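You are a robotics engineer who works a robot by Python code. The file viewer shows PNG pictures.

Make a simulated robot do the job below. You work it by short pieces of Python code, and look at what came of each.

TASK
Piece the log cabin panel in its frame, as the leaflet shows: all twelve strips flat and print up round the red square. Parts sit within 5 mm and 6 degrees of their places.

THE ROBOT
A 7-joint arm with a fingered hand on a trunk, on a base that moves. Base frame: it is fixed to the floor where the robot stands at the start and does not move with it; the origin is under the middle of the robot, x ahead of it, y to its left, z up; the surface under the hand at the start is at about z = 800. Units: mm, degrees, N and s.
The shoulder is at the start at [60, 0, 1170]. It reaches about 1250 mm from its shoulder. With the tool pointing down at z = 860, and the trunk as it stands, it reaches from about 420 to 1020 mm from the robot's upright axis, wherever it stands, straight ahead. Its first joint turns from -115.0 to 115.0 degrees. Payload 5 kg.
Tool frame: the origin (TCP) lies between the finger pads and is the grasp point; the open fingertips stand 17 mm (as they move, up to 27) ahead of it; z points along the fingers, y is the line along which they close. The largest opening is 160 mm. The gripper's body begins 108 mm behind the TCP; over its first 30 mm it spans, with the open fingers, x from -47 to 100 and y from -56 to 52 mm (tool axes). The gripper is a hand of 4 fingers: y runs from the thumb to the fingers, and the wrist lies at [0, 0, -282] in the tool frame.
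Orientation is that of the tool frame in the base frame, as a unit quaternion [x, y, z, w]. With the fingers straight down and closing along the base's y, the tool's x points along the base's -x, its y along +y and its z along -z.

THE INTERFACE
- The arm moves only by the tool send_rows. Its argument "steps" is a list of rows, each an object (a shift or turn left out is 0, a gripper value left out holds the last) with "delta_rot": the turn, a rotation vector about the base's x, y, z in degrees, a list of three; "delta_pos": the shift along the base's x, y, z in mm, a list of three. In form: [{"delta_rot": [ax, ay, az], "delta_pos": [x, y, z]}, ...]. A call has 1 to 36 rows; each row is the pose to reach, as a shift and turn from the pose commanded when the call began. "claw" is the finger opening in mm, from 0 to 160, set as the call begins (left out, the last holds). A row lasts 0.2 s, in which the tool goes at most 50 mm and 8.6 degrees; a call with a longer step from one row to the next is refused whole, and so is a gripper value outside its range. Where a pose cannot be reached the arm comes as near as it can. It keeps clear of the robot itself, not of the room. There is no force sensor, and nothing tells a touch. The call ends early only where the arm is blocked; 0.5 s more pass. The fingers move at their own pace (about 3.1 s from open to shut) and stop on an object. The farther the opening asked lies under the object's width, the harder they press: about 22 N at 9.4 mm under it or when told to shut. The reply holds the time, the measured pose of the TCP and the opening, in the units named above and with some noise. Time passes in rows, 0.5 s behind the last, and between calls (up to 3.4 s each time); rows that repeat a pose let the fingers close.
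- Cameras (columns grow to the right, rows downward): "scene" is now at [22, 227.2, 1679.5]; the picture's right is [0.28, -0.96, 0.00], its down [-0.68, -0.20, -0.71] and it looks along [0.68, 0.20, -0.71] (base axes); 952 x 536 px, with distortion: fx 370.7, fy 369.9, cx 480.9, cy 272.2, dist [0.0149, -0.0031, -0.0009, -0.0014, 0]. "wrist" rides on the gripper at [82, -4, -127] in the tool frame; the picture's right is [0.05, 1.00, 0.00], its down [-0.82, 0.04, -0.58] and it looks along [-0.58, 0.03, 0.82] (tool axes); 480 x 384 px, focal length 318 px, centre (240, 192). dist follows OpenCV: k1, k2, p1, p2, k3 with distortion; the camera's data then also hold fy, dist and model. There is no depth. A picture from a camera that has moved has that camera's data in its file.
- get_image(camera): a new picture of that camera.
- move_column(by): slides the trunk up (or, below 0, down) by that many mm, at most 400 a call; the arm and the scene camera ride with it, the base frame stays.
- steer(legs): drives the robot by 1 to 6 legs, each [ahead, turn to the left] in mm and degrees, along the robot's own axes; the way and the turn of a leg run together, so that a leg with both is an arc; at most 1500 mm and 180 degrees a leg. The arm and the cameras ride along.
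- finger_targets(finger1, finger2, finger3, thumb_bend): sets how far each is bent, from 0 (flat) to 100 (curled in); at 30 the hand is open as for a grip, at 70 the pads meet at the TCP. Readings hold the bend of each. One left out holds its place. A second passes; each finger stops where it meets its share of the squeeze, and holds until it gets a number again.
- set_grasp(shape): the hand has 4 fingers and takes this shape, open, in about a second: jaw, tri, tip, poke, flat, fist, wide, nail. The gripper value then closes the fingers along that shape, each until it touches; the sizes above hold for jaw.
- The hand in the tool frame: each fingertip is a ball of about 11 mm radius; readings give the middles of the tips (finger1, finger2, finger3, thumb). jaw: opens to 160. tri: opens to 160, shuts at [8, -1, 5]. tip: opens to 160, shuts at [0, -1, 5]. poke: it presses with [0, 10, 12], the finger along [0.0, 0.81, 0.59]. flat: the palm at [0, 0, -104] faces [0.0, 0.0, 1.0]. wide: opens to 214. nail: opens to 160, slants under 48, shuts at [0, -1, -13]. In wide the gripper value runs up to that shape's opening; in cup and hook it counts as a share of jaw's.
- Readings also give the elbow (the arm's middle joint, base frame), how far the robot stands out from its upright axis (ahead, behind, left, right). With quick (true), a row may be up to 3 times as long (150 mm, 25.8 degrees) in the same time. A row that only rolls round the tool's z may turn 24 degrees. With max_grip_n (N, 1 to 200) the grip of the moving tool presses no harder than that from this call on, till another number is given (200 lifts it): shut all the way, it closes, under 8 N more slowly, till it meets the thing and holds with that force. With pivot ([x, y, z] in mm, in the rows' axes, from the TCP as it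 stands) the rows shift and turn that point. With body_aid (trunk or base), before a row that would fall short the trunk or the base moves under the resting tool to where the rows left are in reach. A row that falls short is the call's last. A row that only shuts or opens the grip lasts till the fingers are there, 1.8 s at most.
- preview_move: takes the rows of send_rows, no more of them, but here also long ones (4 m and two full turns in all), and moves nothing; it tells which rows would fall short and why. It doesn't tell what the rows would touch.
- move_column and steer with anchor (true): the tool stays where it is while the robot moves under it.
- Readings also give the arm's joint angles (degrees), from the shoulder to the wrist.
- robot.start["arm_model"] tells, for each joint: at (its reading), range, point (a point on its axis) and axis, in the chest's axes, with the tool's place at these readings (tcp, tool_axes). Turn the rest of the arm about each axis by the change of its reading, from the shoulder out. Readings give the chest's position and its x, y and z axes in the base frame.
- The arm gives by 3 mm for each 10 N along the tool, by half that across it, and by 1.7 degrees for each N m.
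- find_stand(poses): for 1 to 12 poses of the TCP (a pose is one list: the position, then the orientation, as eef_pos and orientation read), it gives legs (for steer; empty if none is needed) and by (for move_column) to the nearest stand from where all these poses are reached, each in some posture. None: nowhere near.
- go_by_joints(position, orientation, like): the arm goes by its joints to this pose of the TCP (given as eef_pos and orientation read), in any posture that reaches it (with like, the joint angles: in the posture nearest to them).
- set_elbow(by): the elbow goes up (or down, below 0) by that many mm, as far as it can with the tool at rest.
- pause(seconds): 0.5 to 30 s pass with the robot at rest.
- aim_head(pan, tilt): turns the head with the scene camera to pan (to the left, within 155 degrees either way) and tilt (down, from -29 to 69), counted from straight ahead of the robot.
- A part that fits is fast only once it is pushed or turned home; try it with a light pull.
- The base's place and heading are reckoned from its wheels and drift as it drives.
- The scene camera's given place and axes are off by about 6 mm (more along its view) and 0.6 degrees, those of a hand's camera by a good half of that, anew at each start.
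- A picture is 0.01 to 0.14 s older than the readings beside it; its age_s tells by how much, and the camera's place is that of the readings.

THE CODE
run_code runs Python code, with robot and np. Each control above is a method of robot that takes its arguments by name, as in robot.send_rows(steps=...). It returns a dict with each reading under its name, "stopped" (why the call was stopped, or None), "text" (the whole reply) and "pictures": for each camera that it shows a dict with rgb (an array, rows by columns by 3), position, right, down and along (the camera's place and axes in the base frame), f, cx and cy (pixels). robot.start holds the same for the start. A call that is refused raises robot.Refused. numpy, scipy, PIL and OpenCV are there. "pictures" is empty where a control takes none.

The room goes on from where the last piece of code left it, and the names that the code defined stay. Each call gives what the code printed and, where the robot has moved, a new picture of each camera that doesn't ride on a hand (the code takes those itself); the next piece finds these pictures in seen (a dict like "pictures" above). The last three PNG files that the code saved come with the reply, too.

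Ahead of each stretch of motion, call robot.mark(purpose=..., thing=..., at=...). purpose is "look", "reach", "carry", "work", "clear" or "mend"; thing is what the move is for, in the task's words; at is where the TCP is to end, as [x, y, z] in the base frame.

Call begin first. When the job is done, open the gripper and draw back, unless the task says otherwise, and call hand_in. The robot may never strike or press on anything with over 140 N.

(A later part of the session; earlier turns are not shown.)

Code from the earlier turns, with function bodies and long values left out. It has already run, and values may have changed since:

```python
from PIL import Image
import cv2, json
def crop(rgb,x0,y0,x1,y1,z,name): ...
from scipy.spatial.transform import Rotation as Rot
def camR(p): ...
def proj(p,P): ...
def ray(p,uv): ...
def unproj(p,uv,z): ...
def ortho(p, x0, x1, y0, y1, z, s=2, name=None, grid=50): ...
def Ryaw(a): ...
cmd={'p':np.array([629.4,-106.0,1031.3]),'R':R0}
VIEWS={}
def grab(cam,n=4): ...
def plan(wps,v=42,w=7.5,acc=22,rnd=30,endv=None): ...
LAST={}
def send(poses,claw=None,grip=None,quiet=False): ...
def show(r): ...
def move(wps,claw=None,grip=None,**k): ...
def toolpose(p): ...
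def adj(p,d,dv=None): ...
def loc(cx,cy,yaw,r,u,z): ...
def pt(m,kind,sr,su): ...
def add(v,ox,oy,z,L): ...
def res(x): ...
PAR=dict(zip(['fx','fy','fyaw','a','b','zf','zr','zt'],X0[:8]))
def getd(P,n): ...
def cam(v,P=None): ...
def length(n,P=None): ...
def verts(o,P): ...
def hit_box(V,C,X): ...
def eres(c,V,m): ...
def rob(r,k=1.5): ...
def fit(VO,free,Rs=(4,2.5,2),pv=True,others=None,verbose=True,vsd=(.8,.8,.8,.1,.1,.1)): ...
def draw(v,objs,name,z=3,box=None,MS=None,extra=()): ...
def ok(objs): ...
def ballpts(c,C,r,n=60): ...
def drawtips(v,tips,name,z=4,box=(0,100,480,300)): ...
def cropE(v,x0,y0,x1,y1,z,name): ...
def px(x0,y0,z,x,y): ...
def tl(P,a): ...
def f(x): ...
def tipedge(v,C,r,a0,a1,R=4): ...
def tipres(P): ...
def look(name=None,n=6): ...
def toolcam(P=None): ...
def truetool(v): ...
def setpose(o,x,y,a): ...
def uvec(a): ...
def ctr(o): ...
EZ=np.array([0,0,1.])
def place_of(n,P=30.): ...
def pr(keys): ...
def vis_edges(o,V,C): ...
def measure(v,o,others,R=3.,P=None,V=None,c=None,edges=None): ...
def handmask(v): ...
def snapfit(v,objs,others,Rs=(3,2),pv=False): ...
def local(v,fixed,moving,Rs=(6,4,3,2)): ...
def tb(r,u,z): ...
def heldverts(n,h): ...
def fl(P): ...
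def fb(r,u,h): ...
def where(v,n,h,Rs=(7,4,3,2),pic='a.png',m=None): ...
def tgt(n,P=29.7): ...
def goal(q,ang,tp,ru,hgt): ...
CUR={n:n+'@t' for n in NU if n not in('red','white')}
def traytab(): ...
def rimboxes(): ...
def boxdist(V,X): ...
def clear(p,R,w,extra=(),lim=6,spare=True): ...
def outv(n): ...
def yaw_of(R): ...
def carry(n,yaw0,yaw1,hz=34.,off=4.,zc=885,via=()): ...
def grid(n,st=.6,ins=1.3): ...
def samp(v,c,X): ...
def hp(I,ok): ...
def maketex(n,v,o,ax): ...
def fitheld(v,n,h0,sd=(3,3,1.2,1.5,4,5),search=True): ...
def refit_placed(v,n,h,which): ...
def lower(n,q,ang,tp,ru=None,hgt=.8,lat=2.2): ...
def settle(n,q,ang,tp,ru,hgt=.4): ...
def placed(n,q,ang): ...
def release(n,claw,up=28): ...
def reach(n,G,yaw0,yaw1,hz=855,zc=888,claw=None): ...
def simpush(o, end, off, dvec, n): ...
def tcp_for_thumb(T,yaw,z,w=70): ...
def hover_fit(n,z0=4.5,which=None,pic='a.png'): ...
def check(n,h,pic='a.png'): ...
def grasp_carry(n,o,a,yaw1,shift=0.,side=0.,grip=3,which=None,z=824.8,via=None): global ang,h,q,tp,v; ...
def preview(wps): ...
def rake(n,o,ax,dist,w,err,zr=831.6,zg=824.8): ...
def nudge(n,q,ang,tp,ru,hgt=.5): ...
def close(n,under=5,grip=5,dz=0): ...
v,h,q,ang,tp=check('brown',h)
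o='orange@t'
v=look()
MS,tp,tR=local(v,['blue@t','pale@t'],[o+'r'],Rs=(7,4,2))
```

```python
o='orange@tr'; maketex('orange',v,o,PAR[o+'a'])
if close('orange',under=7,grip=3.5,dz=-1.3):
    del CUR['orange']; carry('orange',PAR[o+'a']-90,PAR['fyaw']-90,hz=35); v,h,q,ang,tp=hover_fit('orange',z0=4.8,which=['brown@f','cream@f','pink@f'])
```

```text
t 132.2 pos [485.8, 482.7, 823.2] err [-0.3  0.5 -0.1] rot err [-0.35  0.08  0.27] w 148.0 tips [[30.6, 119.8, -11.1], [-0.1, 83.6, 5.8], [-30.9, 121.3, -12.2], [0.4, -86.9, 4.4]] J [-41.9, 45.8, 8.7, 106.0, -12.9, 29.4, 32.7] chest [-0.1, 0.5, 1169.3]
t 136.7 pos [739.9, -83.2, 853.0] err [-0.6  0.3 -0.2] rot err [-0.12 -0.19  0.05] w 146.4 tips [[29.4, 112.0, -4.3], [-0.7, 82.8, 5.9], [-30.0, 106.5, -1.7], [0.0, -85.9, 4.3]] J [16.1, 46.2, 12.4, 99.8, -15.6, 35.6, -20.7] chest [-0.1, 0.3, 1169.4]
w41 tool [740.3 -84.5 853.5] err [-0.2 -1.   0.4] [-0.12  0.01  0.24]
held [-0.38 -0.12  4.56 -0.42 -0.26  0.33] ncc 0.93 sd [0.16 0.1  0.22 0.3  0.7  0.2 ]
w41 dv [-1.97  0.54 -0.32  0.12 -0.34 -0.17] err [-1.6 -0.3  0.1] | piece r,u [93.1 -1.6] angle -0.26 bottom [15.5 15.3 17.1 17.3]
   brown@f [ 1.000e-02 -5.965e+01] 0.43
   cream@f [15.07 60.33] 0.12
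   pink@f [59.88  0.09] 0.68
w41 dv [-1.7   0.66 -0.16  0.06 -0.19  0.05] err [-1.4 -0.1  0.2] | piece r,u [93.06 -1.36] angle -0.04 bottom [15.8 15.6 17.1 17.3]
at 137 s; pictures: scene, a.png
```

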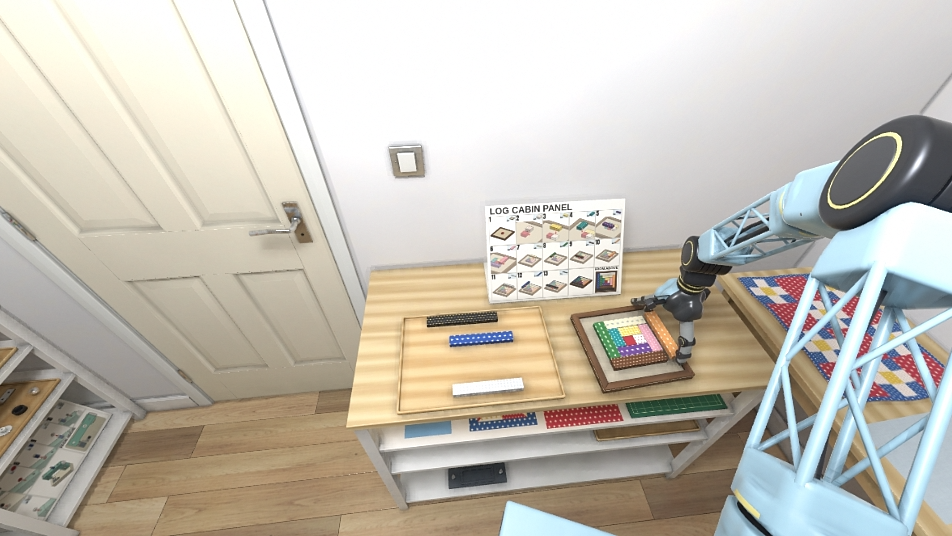

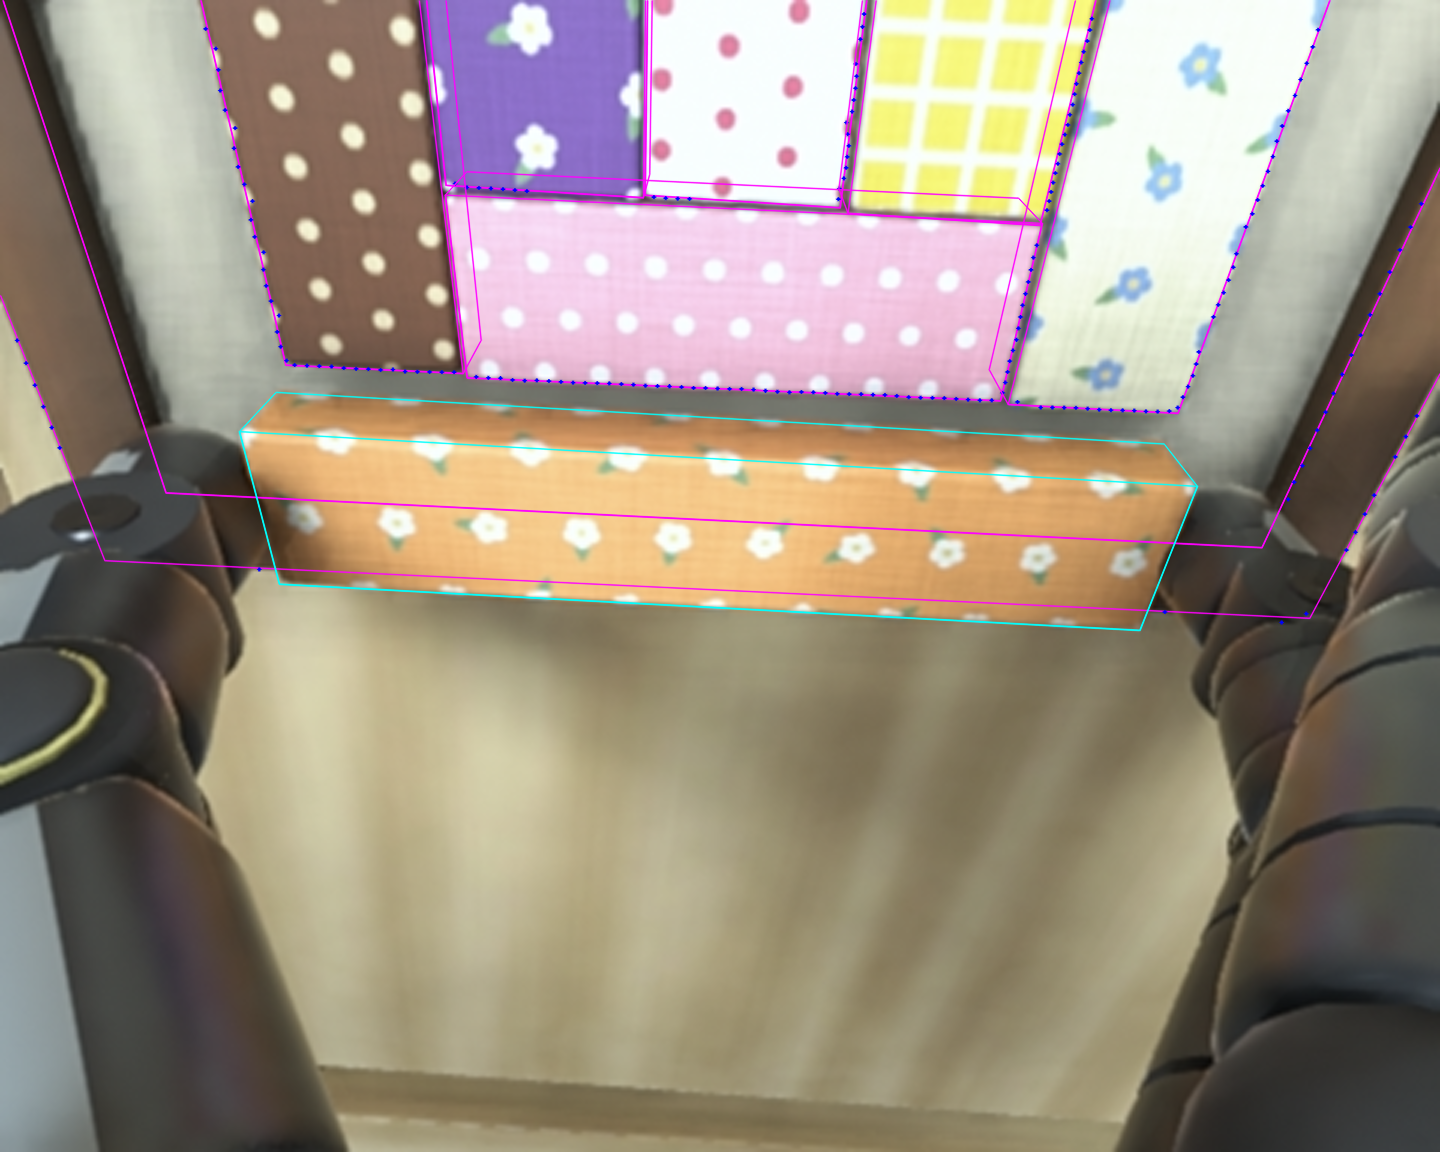

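```python
def goal(q,ang,tp,ru,hgt,level=0.):
    c=q.mean(0); cw=fb(*c); dR=Rot.from_euler('z',-ang,degrees=True)
    if level:
        d=fb(*q[[2,3,6,7]].mean(0))-fb(*q[[0,1,4,5]].mean(0)); d/=np.linalg.norm(d); dh=d*[1,1,0]; dh/=np.linalg.norm(dh)
        dR=dR*Rot.from_rotvec(np.cross(d,dh)*level)
    tw=fb(ru[0],ru[1],c[2]-q[4:,2].mean()+hgt); newtp=tw+dR.apply(tp-cw)
    return cmd['p']+newtp-tp,dR*cmd['R']
def stage1(n,q,ang,tp,ru,hgt=8.5,lat=2.8,level=.7):
    P1,R1=goal(q,ang,tp,np.array(ru),hgt,level); ov=outv(n); H0=cmd['p'][2]-P1[2]
    return send([(P1+ov*(lat+.4)+EZ*H0*.65,R1),(P1+ov*lat+EZ*1.5,R1),(P1+ov*lat*.4+EZ*.2,R1),(P1,R1)])
r=stage1('orange',q,ang,tp,(89.2,0.2))
v,h,q,ang,tp=check('orange',h)
```

```text
t 137.8 pos [741.0, -79.1, 846.2] err [0.7 0.2 1. ] rot err [ 0.03 -0.13  0.01] w 146.4 tips [[29.4, 112.0, -4.3], [-0.7, 82.8, 5.9], [-30.0, 106.5, -1.7], [0.0, -85.9, 4.3]] J [15.4, 47.0, 12.1, 99.3, -15.8, 35.7, -20.2] chest [-0.2, 0.2, 1169.4]
w42 tool [740.5 -80.4 845.9] err [ 0.2 -1.1  0.6] [-0.12  0.09  0.19]
held [-0.37 -0.12  4.55 -0.46 -0.38  0.28] ncc 0.93 sd [0.16 0.09 0.22 0.28 0.66 0.2 ]
w42 dv [-0.69  0.46 -0.04  0.06 -0.06  0.01] err [-0.3 -0.5  0.5] | piece r,u [89.94  0.98] angle -0.04 bottom [8.9 8.7 8.7 9. ]
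at 138 s; pictures: scene, a.png
```

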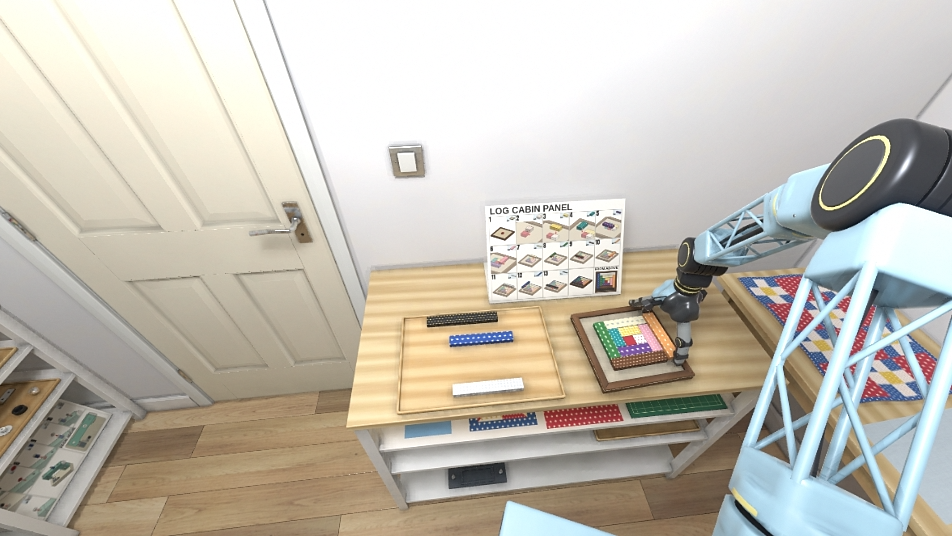

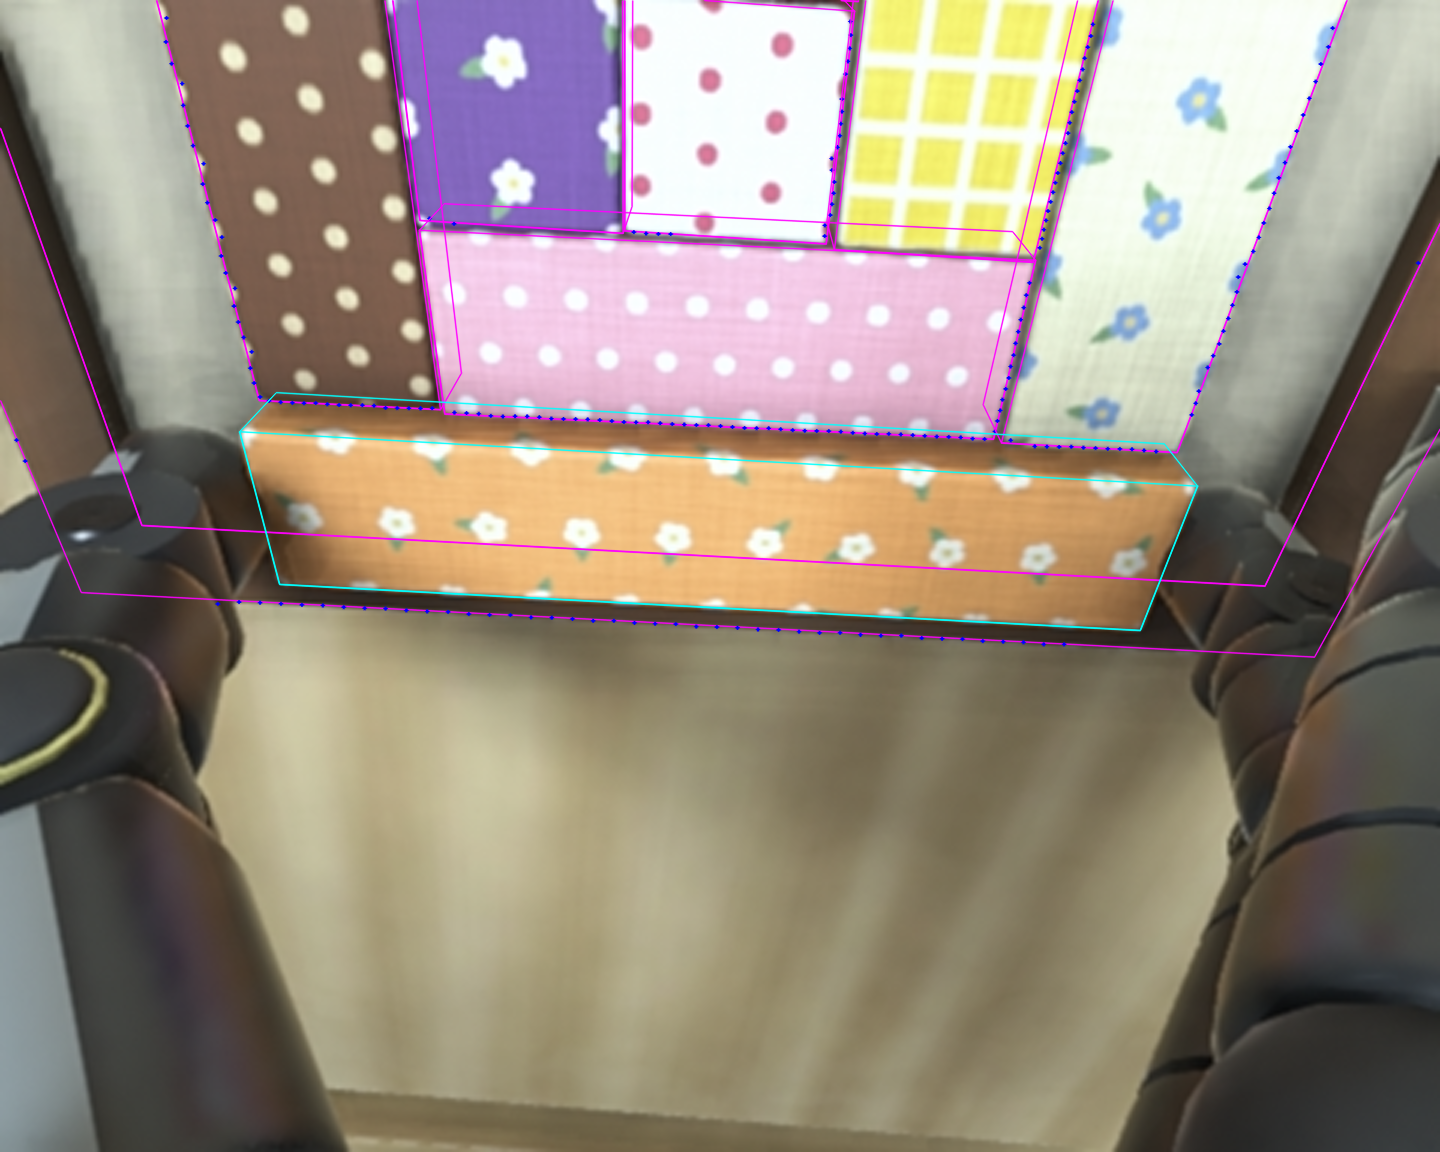

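```python
def stage2(n,q,ang,tp,ru,hgt=.3):
    P1,R1=goal(q,ang,tp,np.array(ru),hgt); H0=cmd['p'][2]-P1[2]
    return send([(P1+EZ*H0*.72,R1),(P1+EZ*H0*.3,R1),(P1,R1)])
r=stage2('orange',q,ang,tp,(89.2,0.0),0)
v,h,q,ang,tp=check('orange',h)
```

```text
t 138.8 pos [737.9, -78.5, 837.5] err [-1.2  0.5  1.1] rot err [-0.    0.03 -0.02] w 146.4 tips [[29.4, 112.0, -4.3], [-0.7, 82.8, 5.9], [-30.0, 106.5, -1.7], [0.0, -85.9, 4.3]] J [15.2, 47.7, 11.9, 99.4, -15.9, 34.9, -20.1] chest [0.1, 0.1, 1169.4]
w43 tool [738.3 -80.  837.2] err [-0.8 -1.   0.8] [-0.12  0.14  0.1 ]
held [-0.43 -0.19  4.5  -0.52 -0.26  0.24] ncc 0.93 sd [0.16 0.09 0.22 0.29 0.71 0.2 ]
w43 dv [-0.43  0.38 -0.05  0.1  -0.2   0.12] err [-0.6 -0.2  0.8] | piece r,u [88.92 -0.19] angle 0.06 bottom [ 0.1 -0.1  0.4  0.6]
at 139 s; pictures: scene, a.png
```

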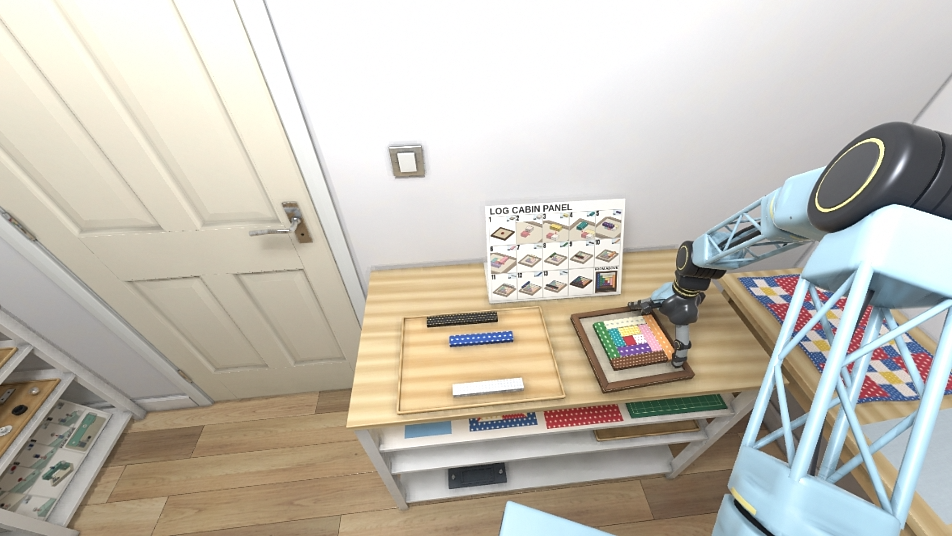

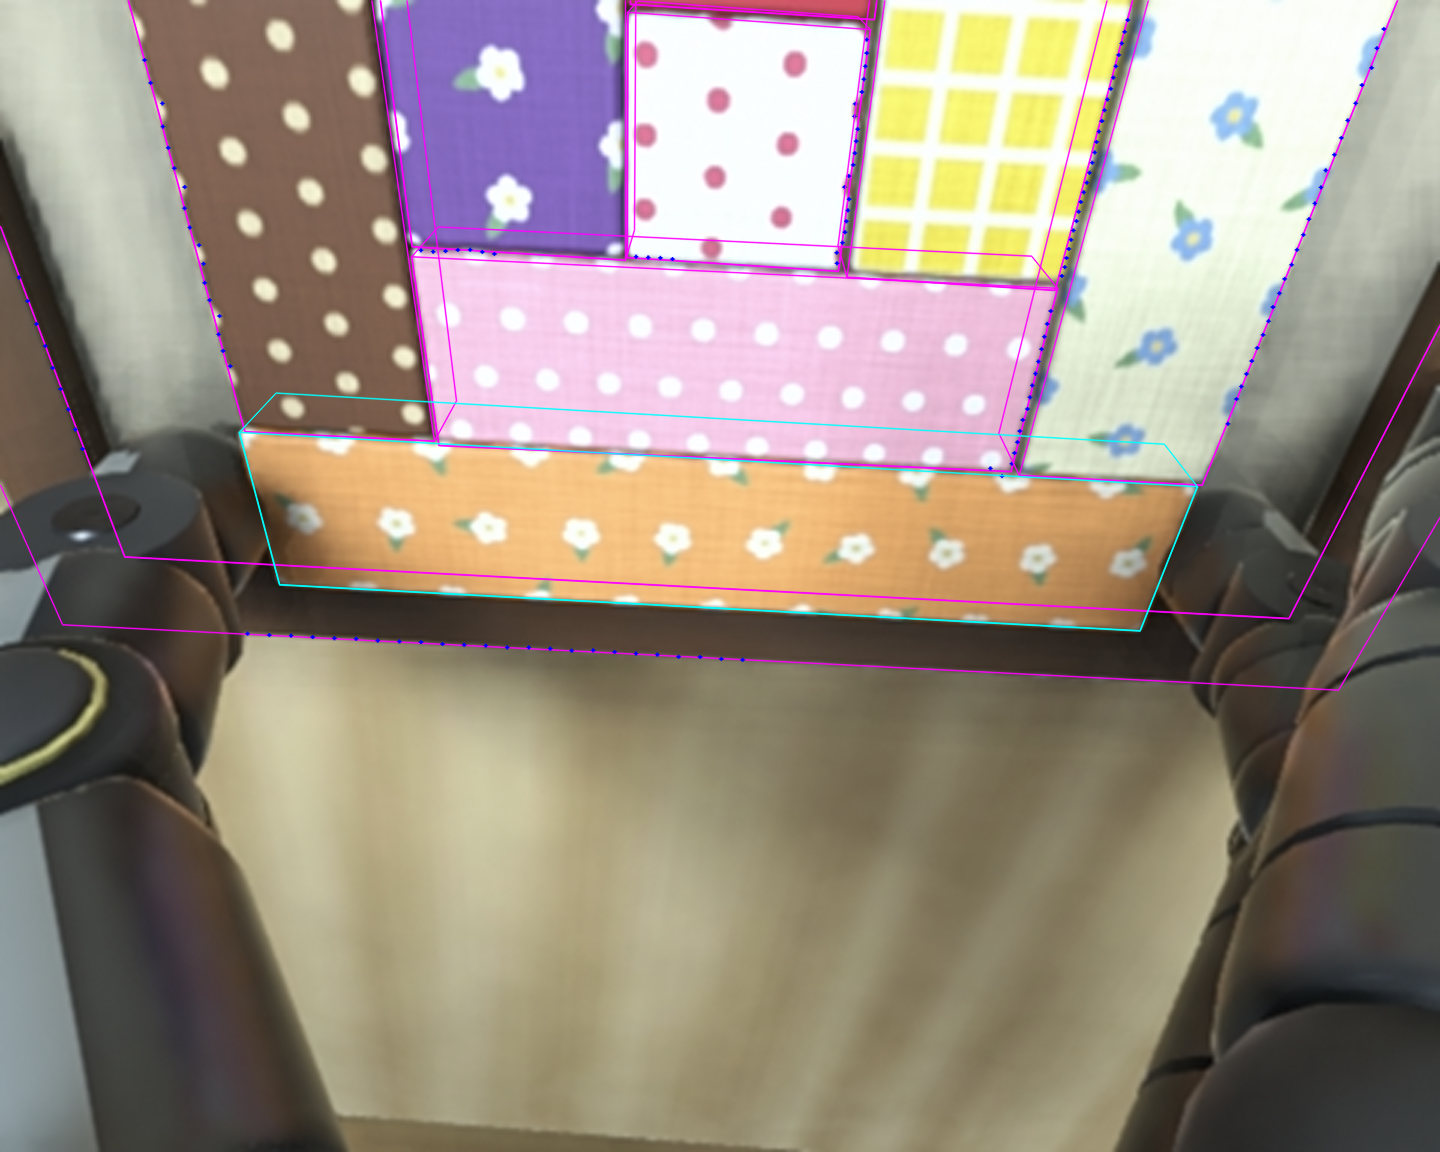

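```python
placed('orange',q,ang); release('orange',156,up=34)
o='pale@t'; robot.mark(purpose='reach',thing='pale strip',at=[PAR[o+'x'],PAR[o+'y'],820.])
r=robot.set_grasp(shape='wide'); show(r); print(r['bend'])
r=reach('pale',ctr(o),PAR['fyaw']-90,PAR[o+'a']-90,claw=188,hz=850); print(r['bend'])
v=look()
MS,tp,tR=local(v,['blue@t','black@t'],[o],Rs=(6,4,3,2)); draw(v,list(CUR.values()),'a.png',MS=MS,extra=list(rimboxes().values()))
maketex('pale',v,o,PAR[o+'a']); traytab()
```

```text
t 141.7 pos [739.6, -77.7, 870.8] err [0.5 1.3 0.4] rot err [ 0.03 -0.13 -0.02] w 211.6 tips [[30.0, 118.3, -11.1], [0.6, 117.9, -10.8], [-30.8, 119.4, -11.4], [-0.7, -119.2, -15.6]] J [15.7, 44.8, 12.6, 99.8, -15.1, 37.5, -20.6] chest [-0.1, 0.2, 1169.4]
[8.0, 8.0, 7.0, 0.0]
t 145.5 pos [467.6, 340.4, 850.5] err [0.5 0.9 0.5] rot err [ 0.    0.   -0.12] w 189.3 tips [[29.2, 104.8, -2.9], [0.3, 104.8, -3.5], [-29.2, 105.0, -2.2], [0.6, -107.2, -4.8]] J [-17.2, 39.4, 27.0, 123.5, -40.9, 26.1, -35.6] chest [-0.1, 0.4, 1169.2]
[19.0, 19.0, 20.0, 7.0]
w44 tool [466.1 340.2 850.9] err [-1.   0.8  0.9] [-0.13 -0.04  0.09]
w44 dv [ 0.45  0.98 -0.3   0.04 -0.16 -0.1 ] true tool [466.9 341.2 850.8] err [-0.2  1.7  0.8] [-0.08 -0.19 -0.01]
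pale@tx=467.74 pale@ty=341.64 pale@ta=111.98
pale ends [-54.4 561.4] [-232.8  560.8] ang 90.2
blue ends [-56.9 710. ] [-235.2  708.7] ang 90.4
black ends [-88.5 786. ] [-296.7  786.4] ang 89.9
at 145 s; pictures: scene, a.png
```

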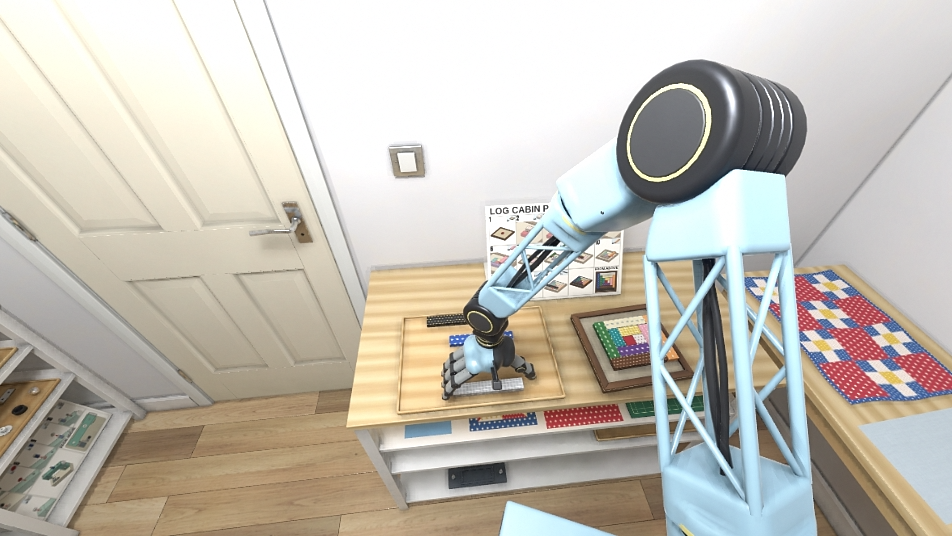

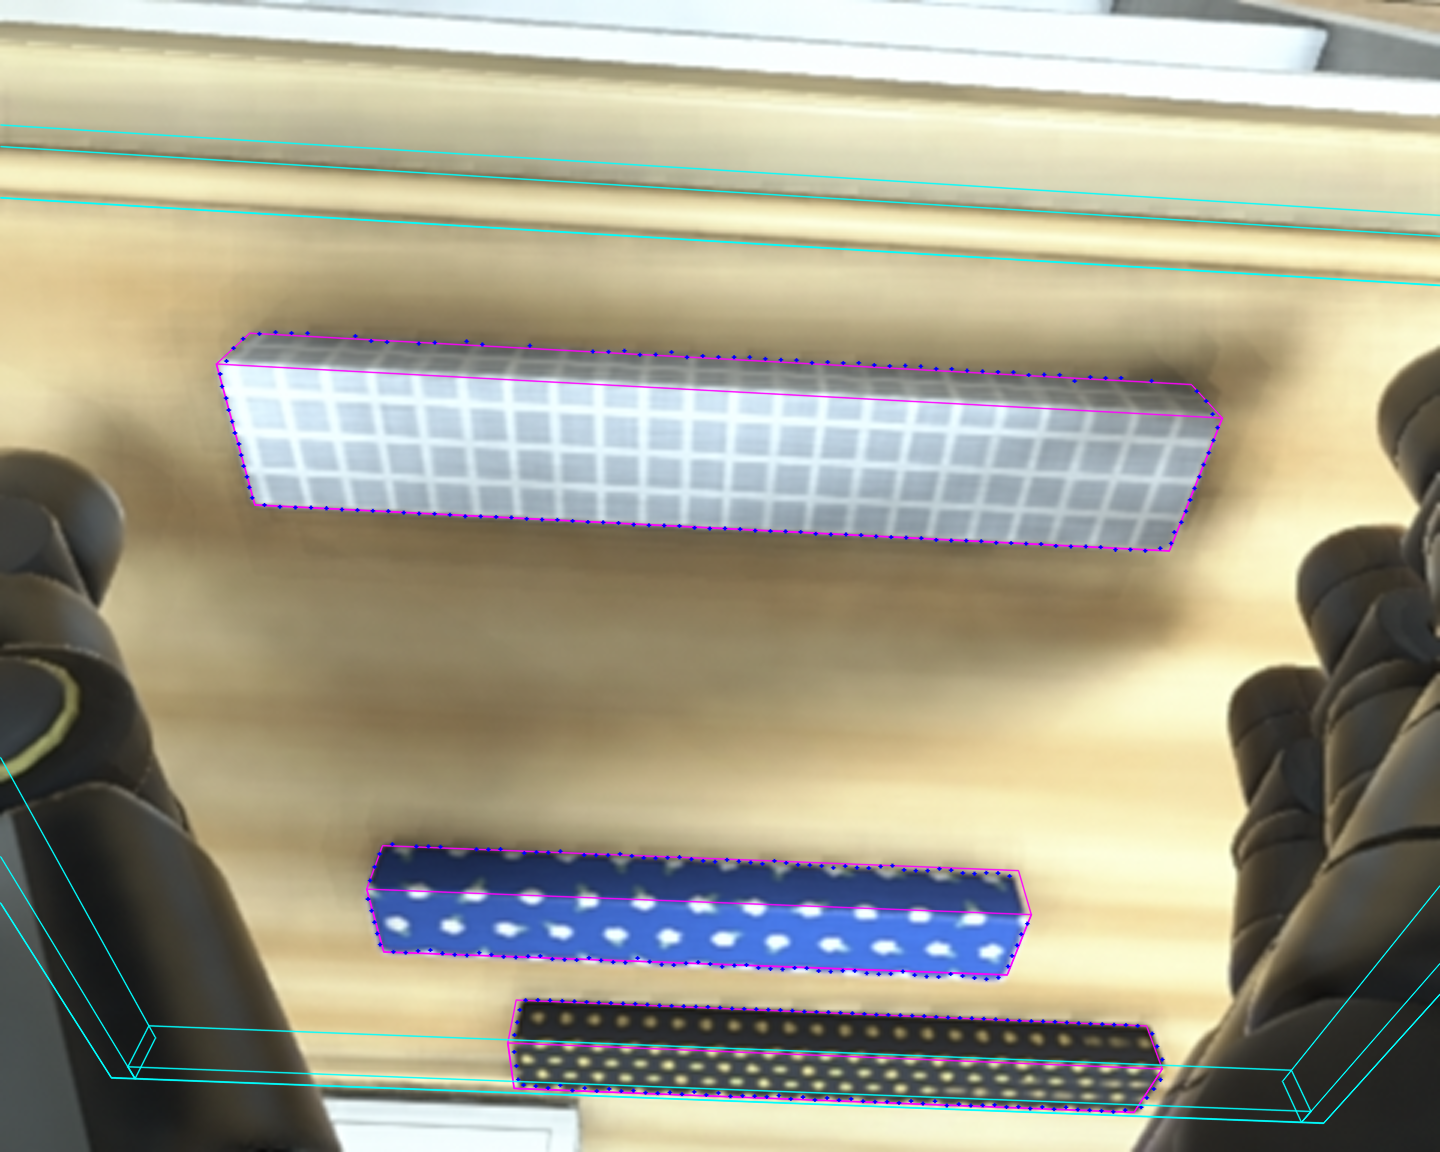

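```python
o='pale@t'; a=PAR[o+'a']; Rw=Ryaw(a-90); err=(tp-cmd['p'])*[.6,.6,0]
G=ctr(o)+EZ*821.4-err
r=move([(G+EZ*16,Rw),(G,Rw)],v=20,acc=12,rnd=12,endv=5)
okk=close('pale',under=6,grip=4); print(okk,LAST['bend'])
```

```text
t 146.6 pos [469.3, 342.2, 820.7] err [ 1.4  1.6 -0.7] rot err [-0.11 -0.02  0.03] w 189.3 tips [[29.2, 104.8, -2.9], [0.3, 104.8, -3.5], [-29.2, 105.0, -2.2], [0.6, -107.2, -4.8]] J [-19.6, 42.2, 24.0, 122.7, -43.1, 23.5, -33.7] chest [-0.1, 0.6, 1169.2]
t 147.7 pos [468.9, 342.1, 821.2] err [ 1.   1.5 -0.2] rot err [0.   0.   0.03] w 174.0 tips [[30.2, 96.2, 4.8], [0.5, 99.7, 1.1], [-29.6, 96.1, 2.8], [0.9, -100.8, 0.2]] J [-19.5, 42.2, 24.0, 122.8, -43.0, 23.5, -33.7] chest [-0.1, 0.4, 1169.2]
True [26.0, 23.0, 26.0, 20.0]
at 148 s; pictures: scene
```

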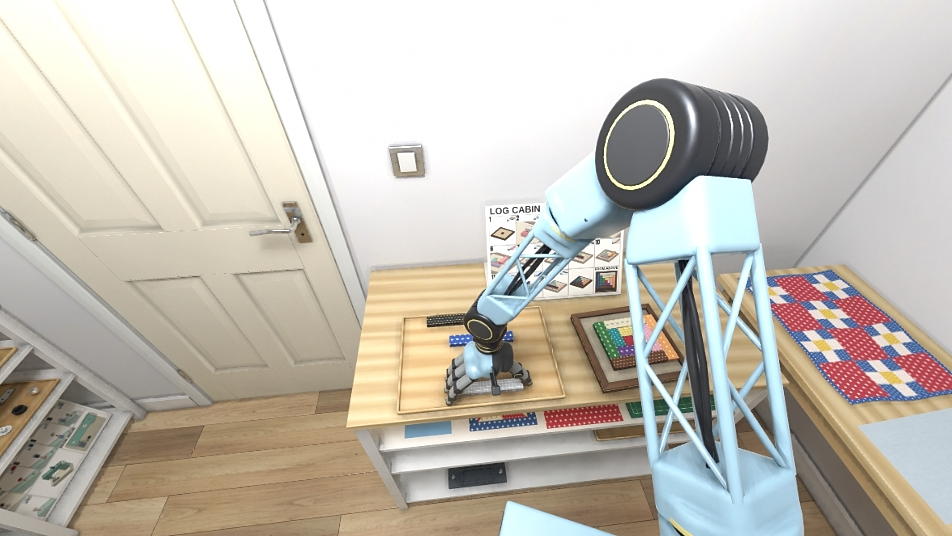

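```python
v=look(); h,m=fitheld(v,'pale',[0,0,1.8,0,0,0]); 
c=toolcam(); im=cv2.resize(np.clip(VIEWS[v]['rgb'],0,255).astype(np.uint8),None,fx=3,fy=3,interpolation=cv2.INTER_CUBIC)
for C in LAST['fingertips']:
    u=(ballpts(c,np.array(C,float),11 if C[1]>0 else 13)+.5)*3-.5; cv2.polylines(im,[np.round(u*16).astype(np.int32)],False,(0,255,0),1,cv2.LINE_AA,4)
Image.fromarray(im).save('a.png')
```

```text
w45 tool [469.7 340.4 822. ] err [ 1.8 -0.2  0.6] [-0.08 -0.01  0.15]
held [ 1.84  0.65  2.27 -0.14  0.19  0.01] ncc 0.93 sd [0.12 0.07 0.16 0.18 0.61 0.13]
at 148 s; pictures: a.png
```

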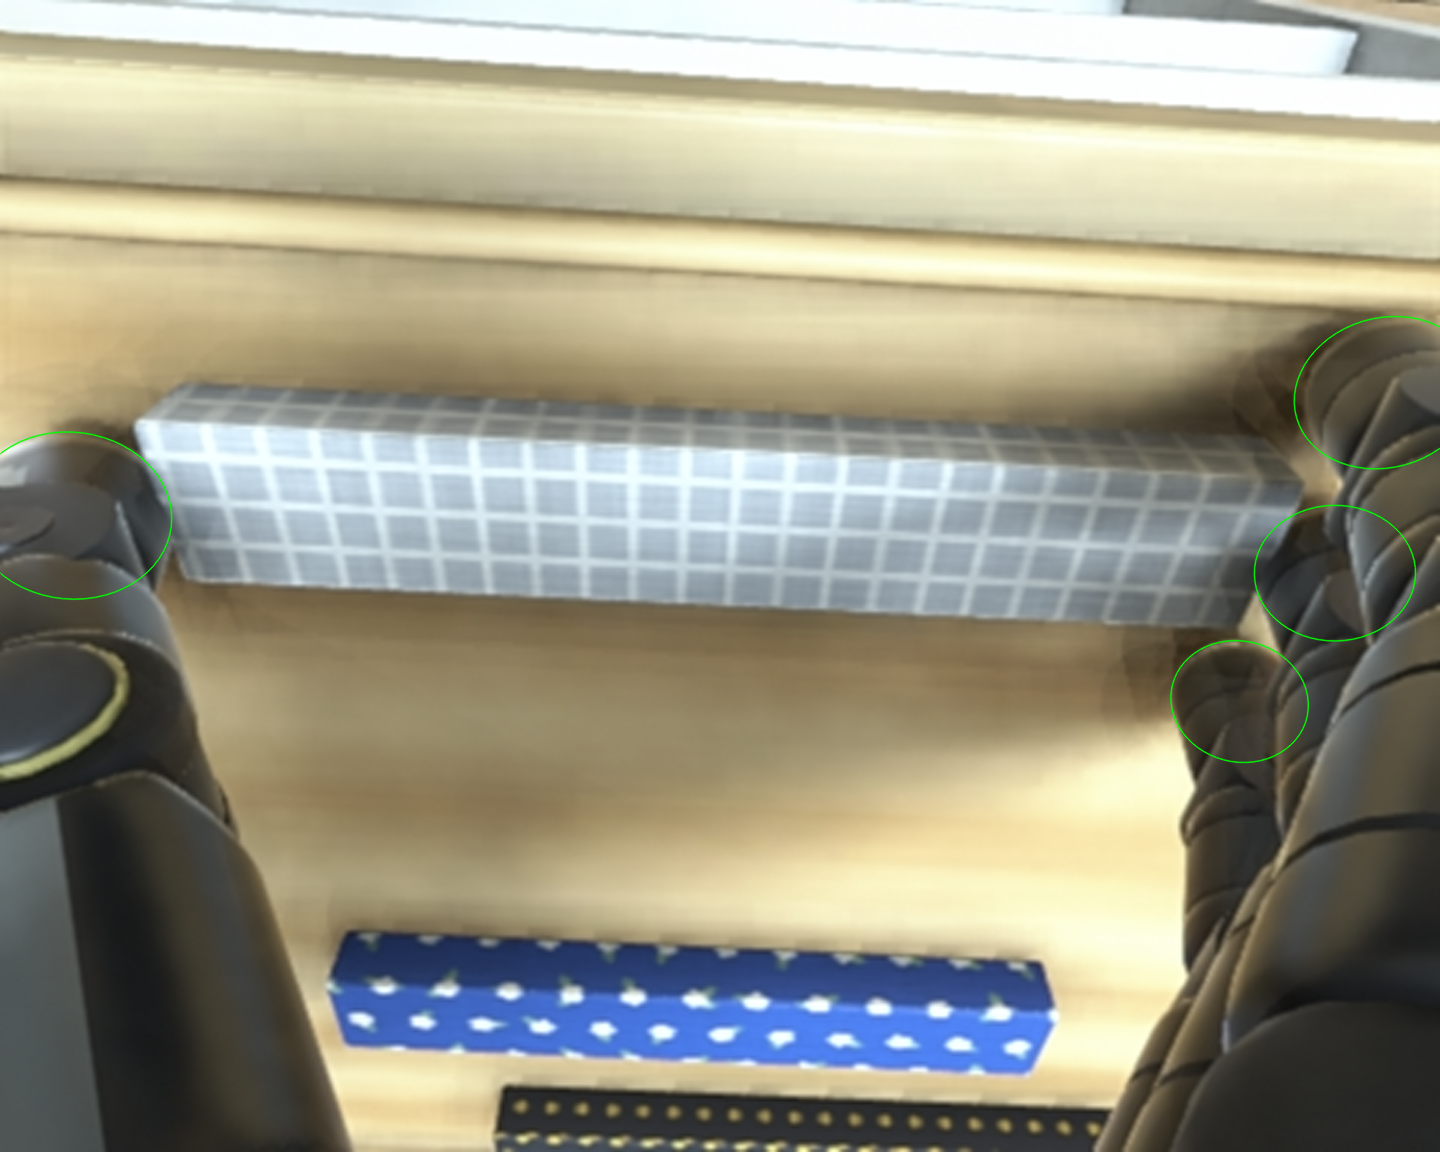

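```python
robot.mark(purpose='reach',thing='pale strip',at=[float(x) for x in cmd['p']])
r=robot.finger_targets(finger1=12,finger3=12); show(r); print(r['bend'],r['text'])
v=look(); h,m=fitheld(v,'pale',h,search=False); crop(VIEWS[v]['rgb'],0,0,480,384,3,'a.png')
```

```text
t 148.6 pos [469.0, 342.1, 821.0] err [ 1.1  1.5 -0.4] rot err [0.   0.   0.03] w 189.9 tips [[30.0, 103.5, 0.7], [0.5, 99.7, 1.1], [-30.2, 103.2, 0.6], [0.2, -100.5, -0.1]] J [-19.6, 42.2, 24.0, 122.8, -43.1, 23.5, -33.7] chest [-0.1, 0.4, 1169.1]
[21.0, 23.0, 20.0, 19.0] t: 148.6
eef_pos: [469.0, 342.1, 821.0]
orientation: [-0.191, 0.982, 0.0, 0.0]
gripper_width: 189.9
shape: fingers
bend: [21.0, 23.0, 20.0, 19.0]
fingertips: [[30.0, 103.5, 0.7], [0.5, 99.7, 1.1], [-30.2, 103.2, 0.6], [0.2, -100.5, -0.1]]
joint angles: [-19.6, 42.2, 24.0, 122.8, -43.1, 23.5, -33.7]
elbow: [397.2, 139.7, 1512.0]
trunk travel left (down, up): [-525.0, 465.0]
robot x, y, heading: [2.4, -2.0, 0.0]
stands out: [525.0, 310.0, 465.0, 350.0]
chest position: [-0.1, 0.4, 1169.1]
chest axes: [[1.0, 0.0, -0.0001], [0.0, 1.0, -0.0002], [0.0001, 0.0002, 1.0]]
head pan, tilt: [16.3, 45.2]
w46 tool [469.8 340.4 821.8] err [ 1.9 -0.2  0.4] [-0.1  -0.03  0.15]
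held [ 1.89  1.27  2.02 -0.31  0.18 -0.05] ncc 0.92 sd [0.12 0.07 0.16 0.18 0.6  0.13]
at 149 s; pictures: scene, a.png
```

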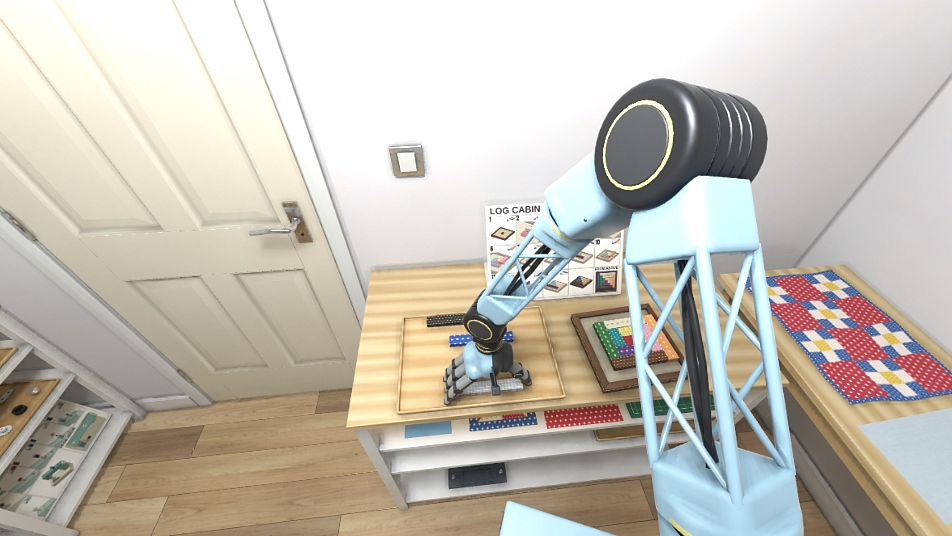

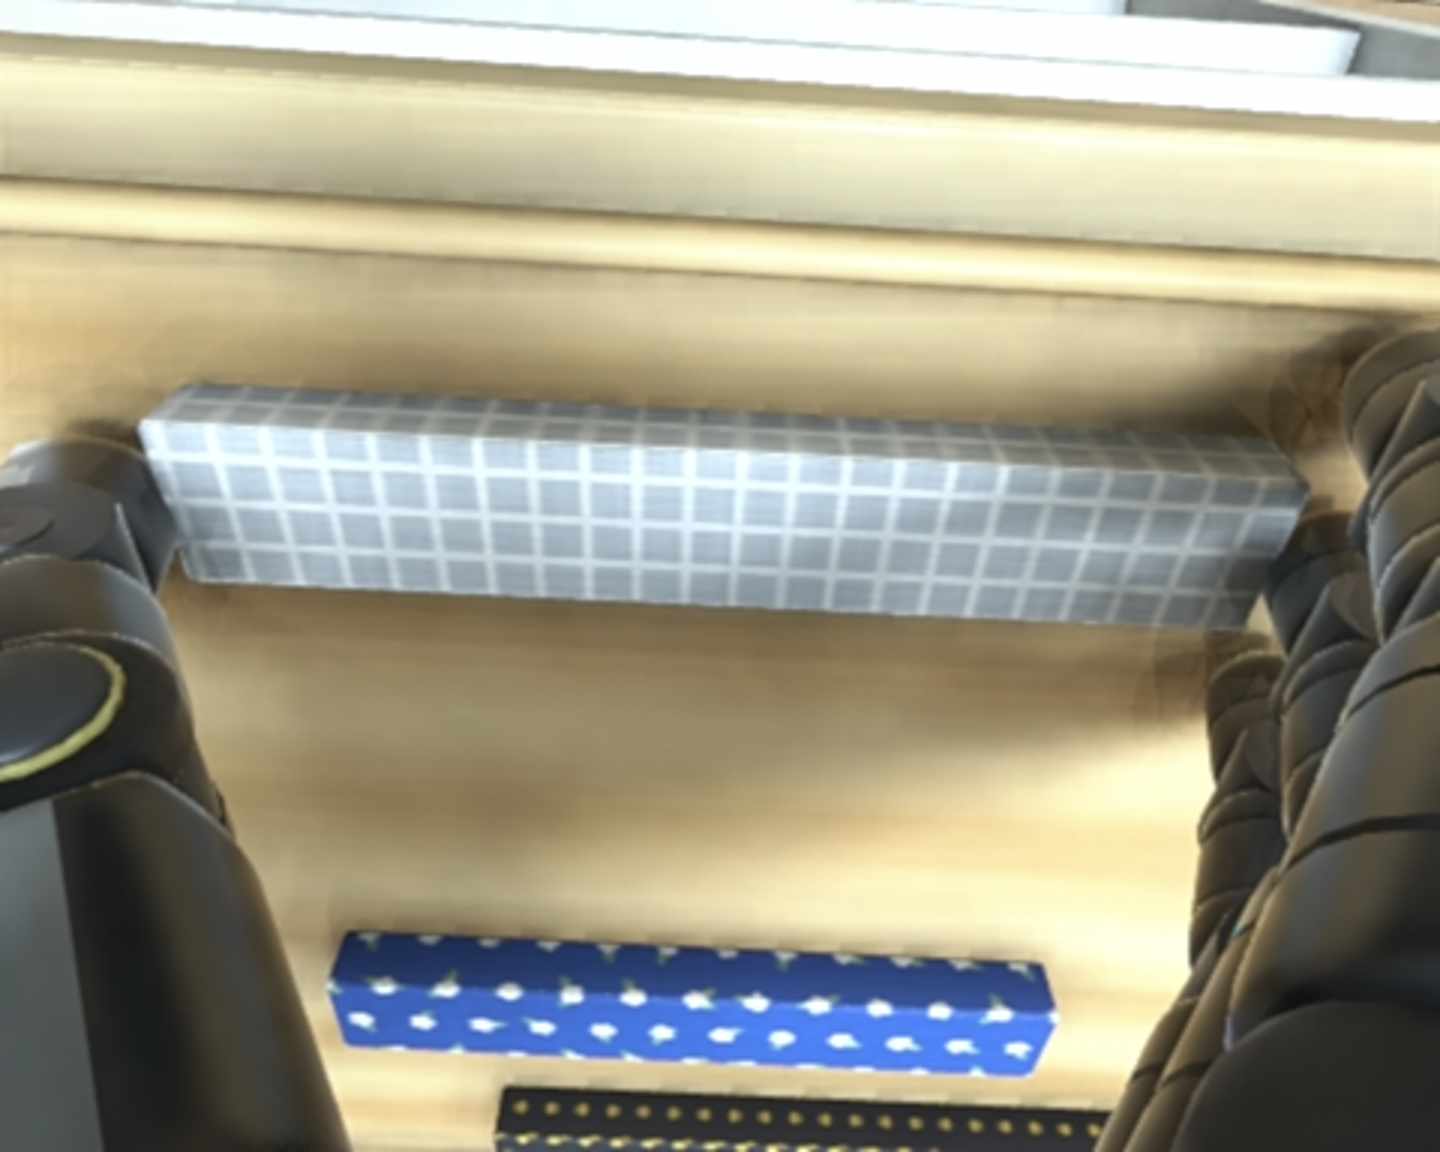

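```python
robot.mark(purpose='carry',thing='pale strip',at=[float(x) for x in fb(*tgt('pale'),17)])
r=move([(cmd['p']+EZ*24,cmd['R'])],v=16,acc=10)
v=look(); h2,m=fitheld(v,'pale',h,search=False); crop(VIEWS[v]['rgb'],0,0,480,384,3,'a.png')
def carry2(n,yaw0,yaw1,hz,off=4.,zc=882,v=36):
    T=fb(*tgt(n),hz)+outv(n)*off; G=cmd['p'].copy(); d=T-G; d[2]=0; d/=np.linalg.norm(d)
    A=G+d*25; A[2]=zc-8; B=T-d*22; B[2]=zc
    w=[(A,Ryaw(yaw0+(yaw1-yaw0)*.06)),((A+B)/2+EZ*8,Ryaw((yaw0+yaw1)/2)),(B,Ryaw(yaw0+(yaw1-yaw0)*.95)),(T+EZ*12,Ryaw(yaw1)),(T,Ryaw(yaw1))]
    return move(w,rnd=40,endv=9,v=v,acc=14,w=6.5)
if abs(h2[2]-h[2])<1.2 and abs(h2[4])<4 and abs(h2[3])<1.5:
    del CUR['pale']; carry2('pale',PAR['pale@ta']-90,PAR['fyaw'],33,off=6)
    v=look(); h,m=fitheld(v,'pale',h2,search=False); where(v,'pale',h,pic=None); refit_placed(v,'pale',h,['orange@f','cream@f','green@f']); q,ang,tp,tR=where(v,'pale',h,Rs=(2,))
```

```text
t 149.6 pos [467.6, 341.5, 845.7] err [-0.3  0.9  0.3] rot err [0.   0.   0.03] w 190.0 tips [[30.1, 103.1, 0.0], [0.5, 99.7, 1.1], [-30.2, 103.2, 0.6], [0.2, -100.5, -0.1]] J [-17.6, 39.8, 26.5, 123.3, -41.1, 25.7, -35.4] chest [-0.1, 0.5, 1169.1]
w47 tool [466.5 340.6 846.3] err [-1.4  0.   0.9] [-0.18  0.07  0.12]
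held [ 1.87  1.29  2.16 -0.17 -0.15 -0.03] ncc 0.94 sd [0.12 0.07 0.16 0.18 0.6  0.13]
t 153.3 pos [791.7, 28.7, 850.0] err [-0.1  0.2 -1.2] rot err [-0.05  0.22  0.08] w 190.2 tips [[30.1, 103.1, 0.0], [0.5, 99.7, 1.1], [-30.2, 103.2, 0.6], [0.2, -100.5, -0.1]] J [19.8, 54.6, 33.0, 91.3, -38.1, 45.9, -86.5] chest [-0.1, 0.3, 1169.3]
w48 tool [791.9  28.3 850.9] err [ 0.1 -0.2 -0.2] [-0.01  0.04  0.14]
held [ 1.76  1.37  2.32 -0.06 -0.15  0.03] ncc 0.9 sd [0.13 0.07 0.19 0.22 0.59 0.15]
w48 dv [-1.5  -1.3  -0.08 -0.03 -0.06 -0.03] err [-1.3 -1.6 -0.3] | piece r,u [14.36 91.49] angle 0.07 bottom [16.2 16.1 16.2 16.2]
   orange@f [88.93 -0.63] 0.39
   cream@f [15.07 59.78] 0.05
   green@f [-58.2   14.74] 0.09
w48 dv [-1.31 -1.18 -0.73 -0.01  0.04 -0.09] err [-1.3 -1.5 -1. ] | piece r,u [14.28 91.52] angle 0.01 bottom [15.3 15.3 15.5 15.6]
at 153 s; pictures: scene, a.png
```

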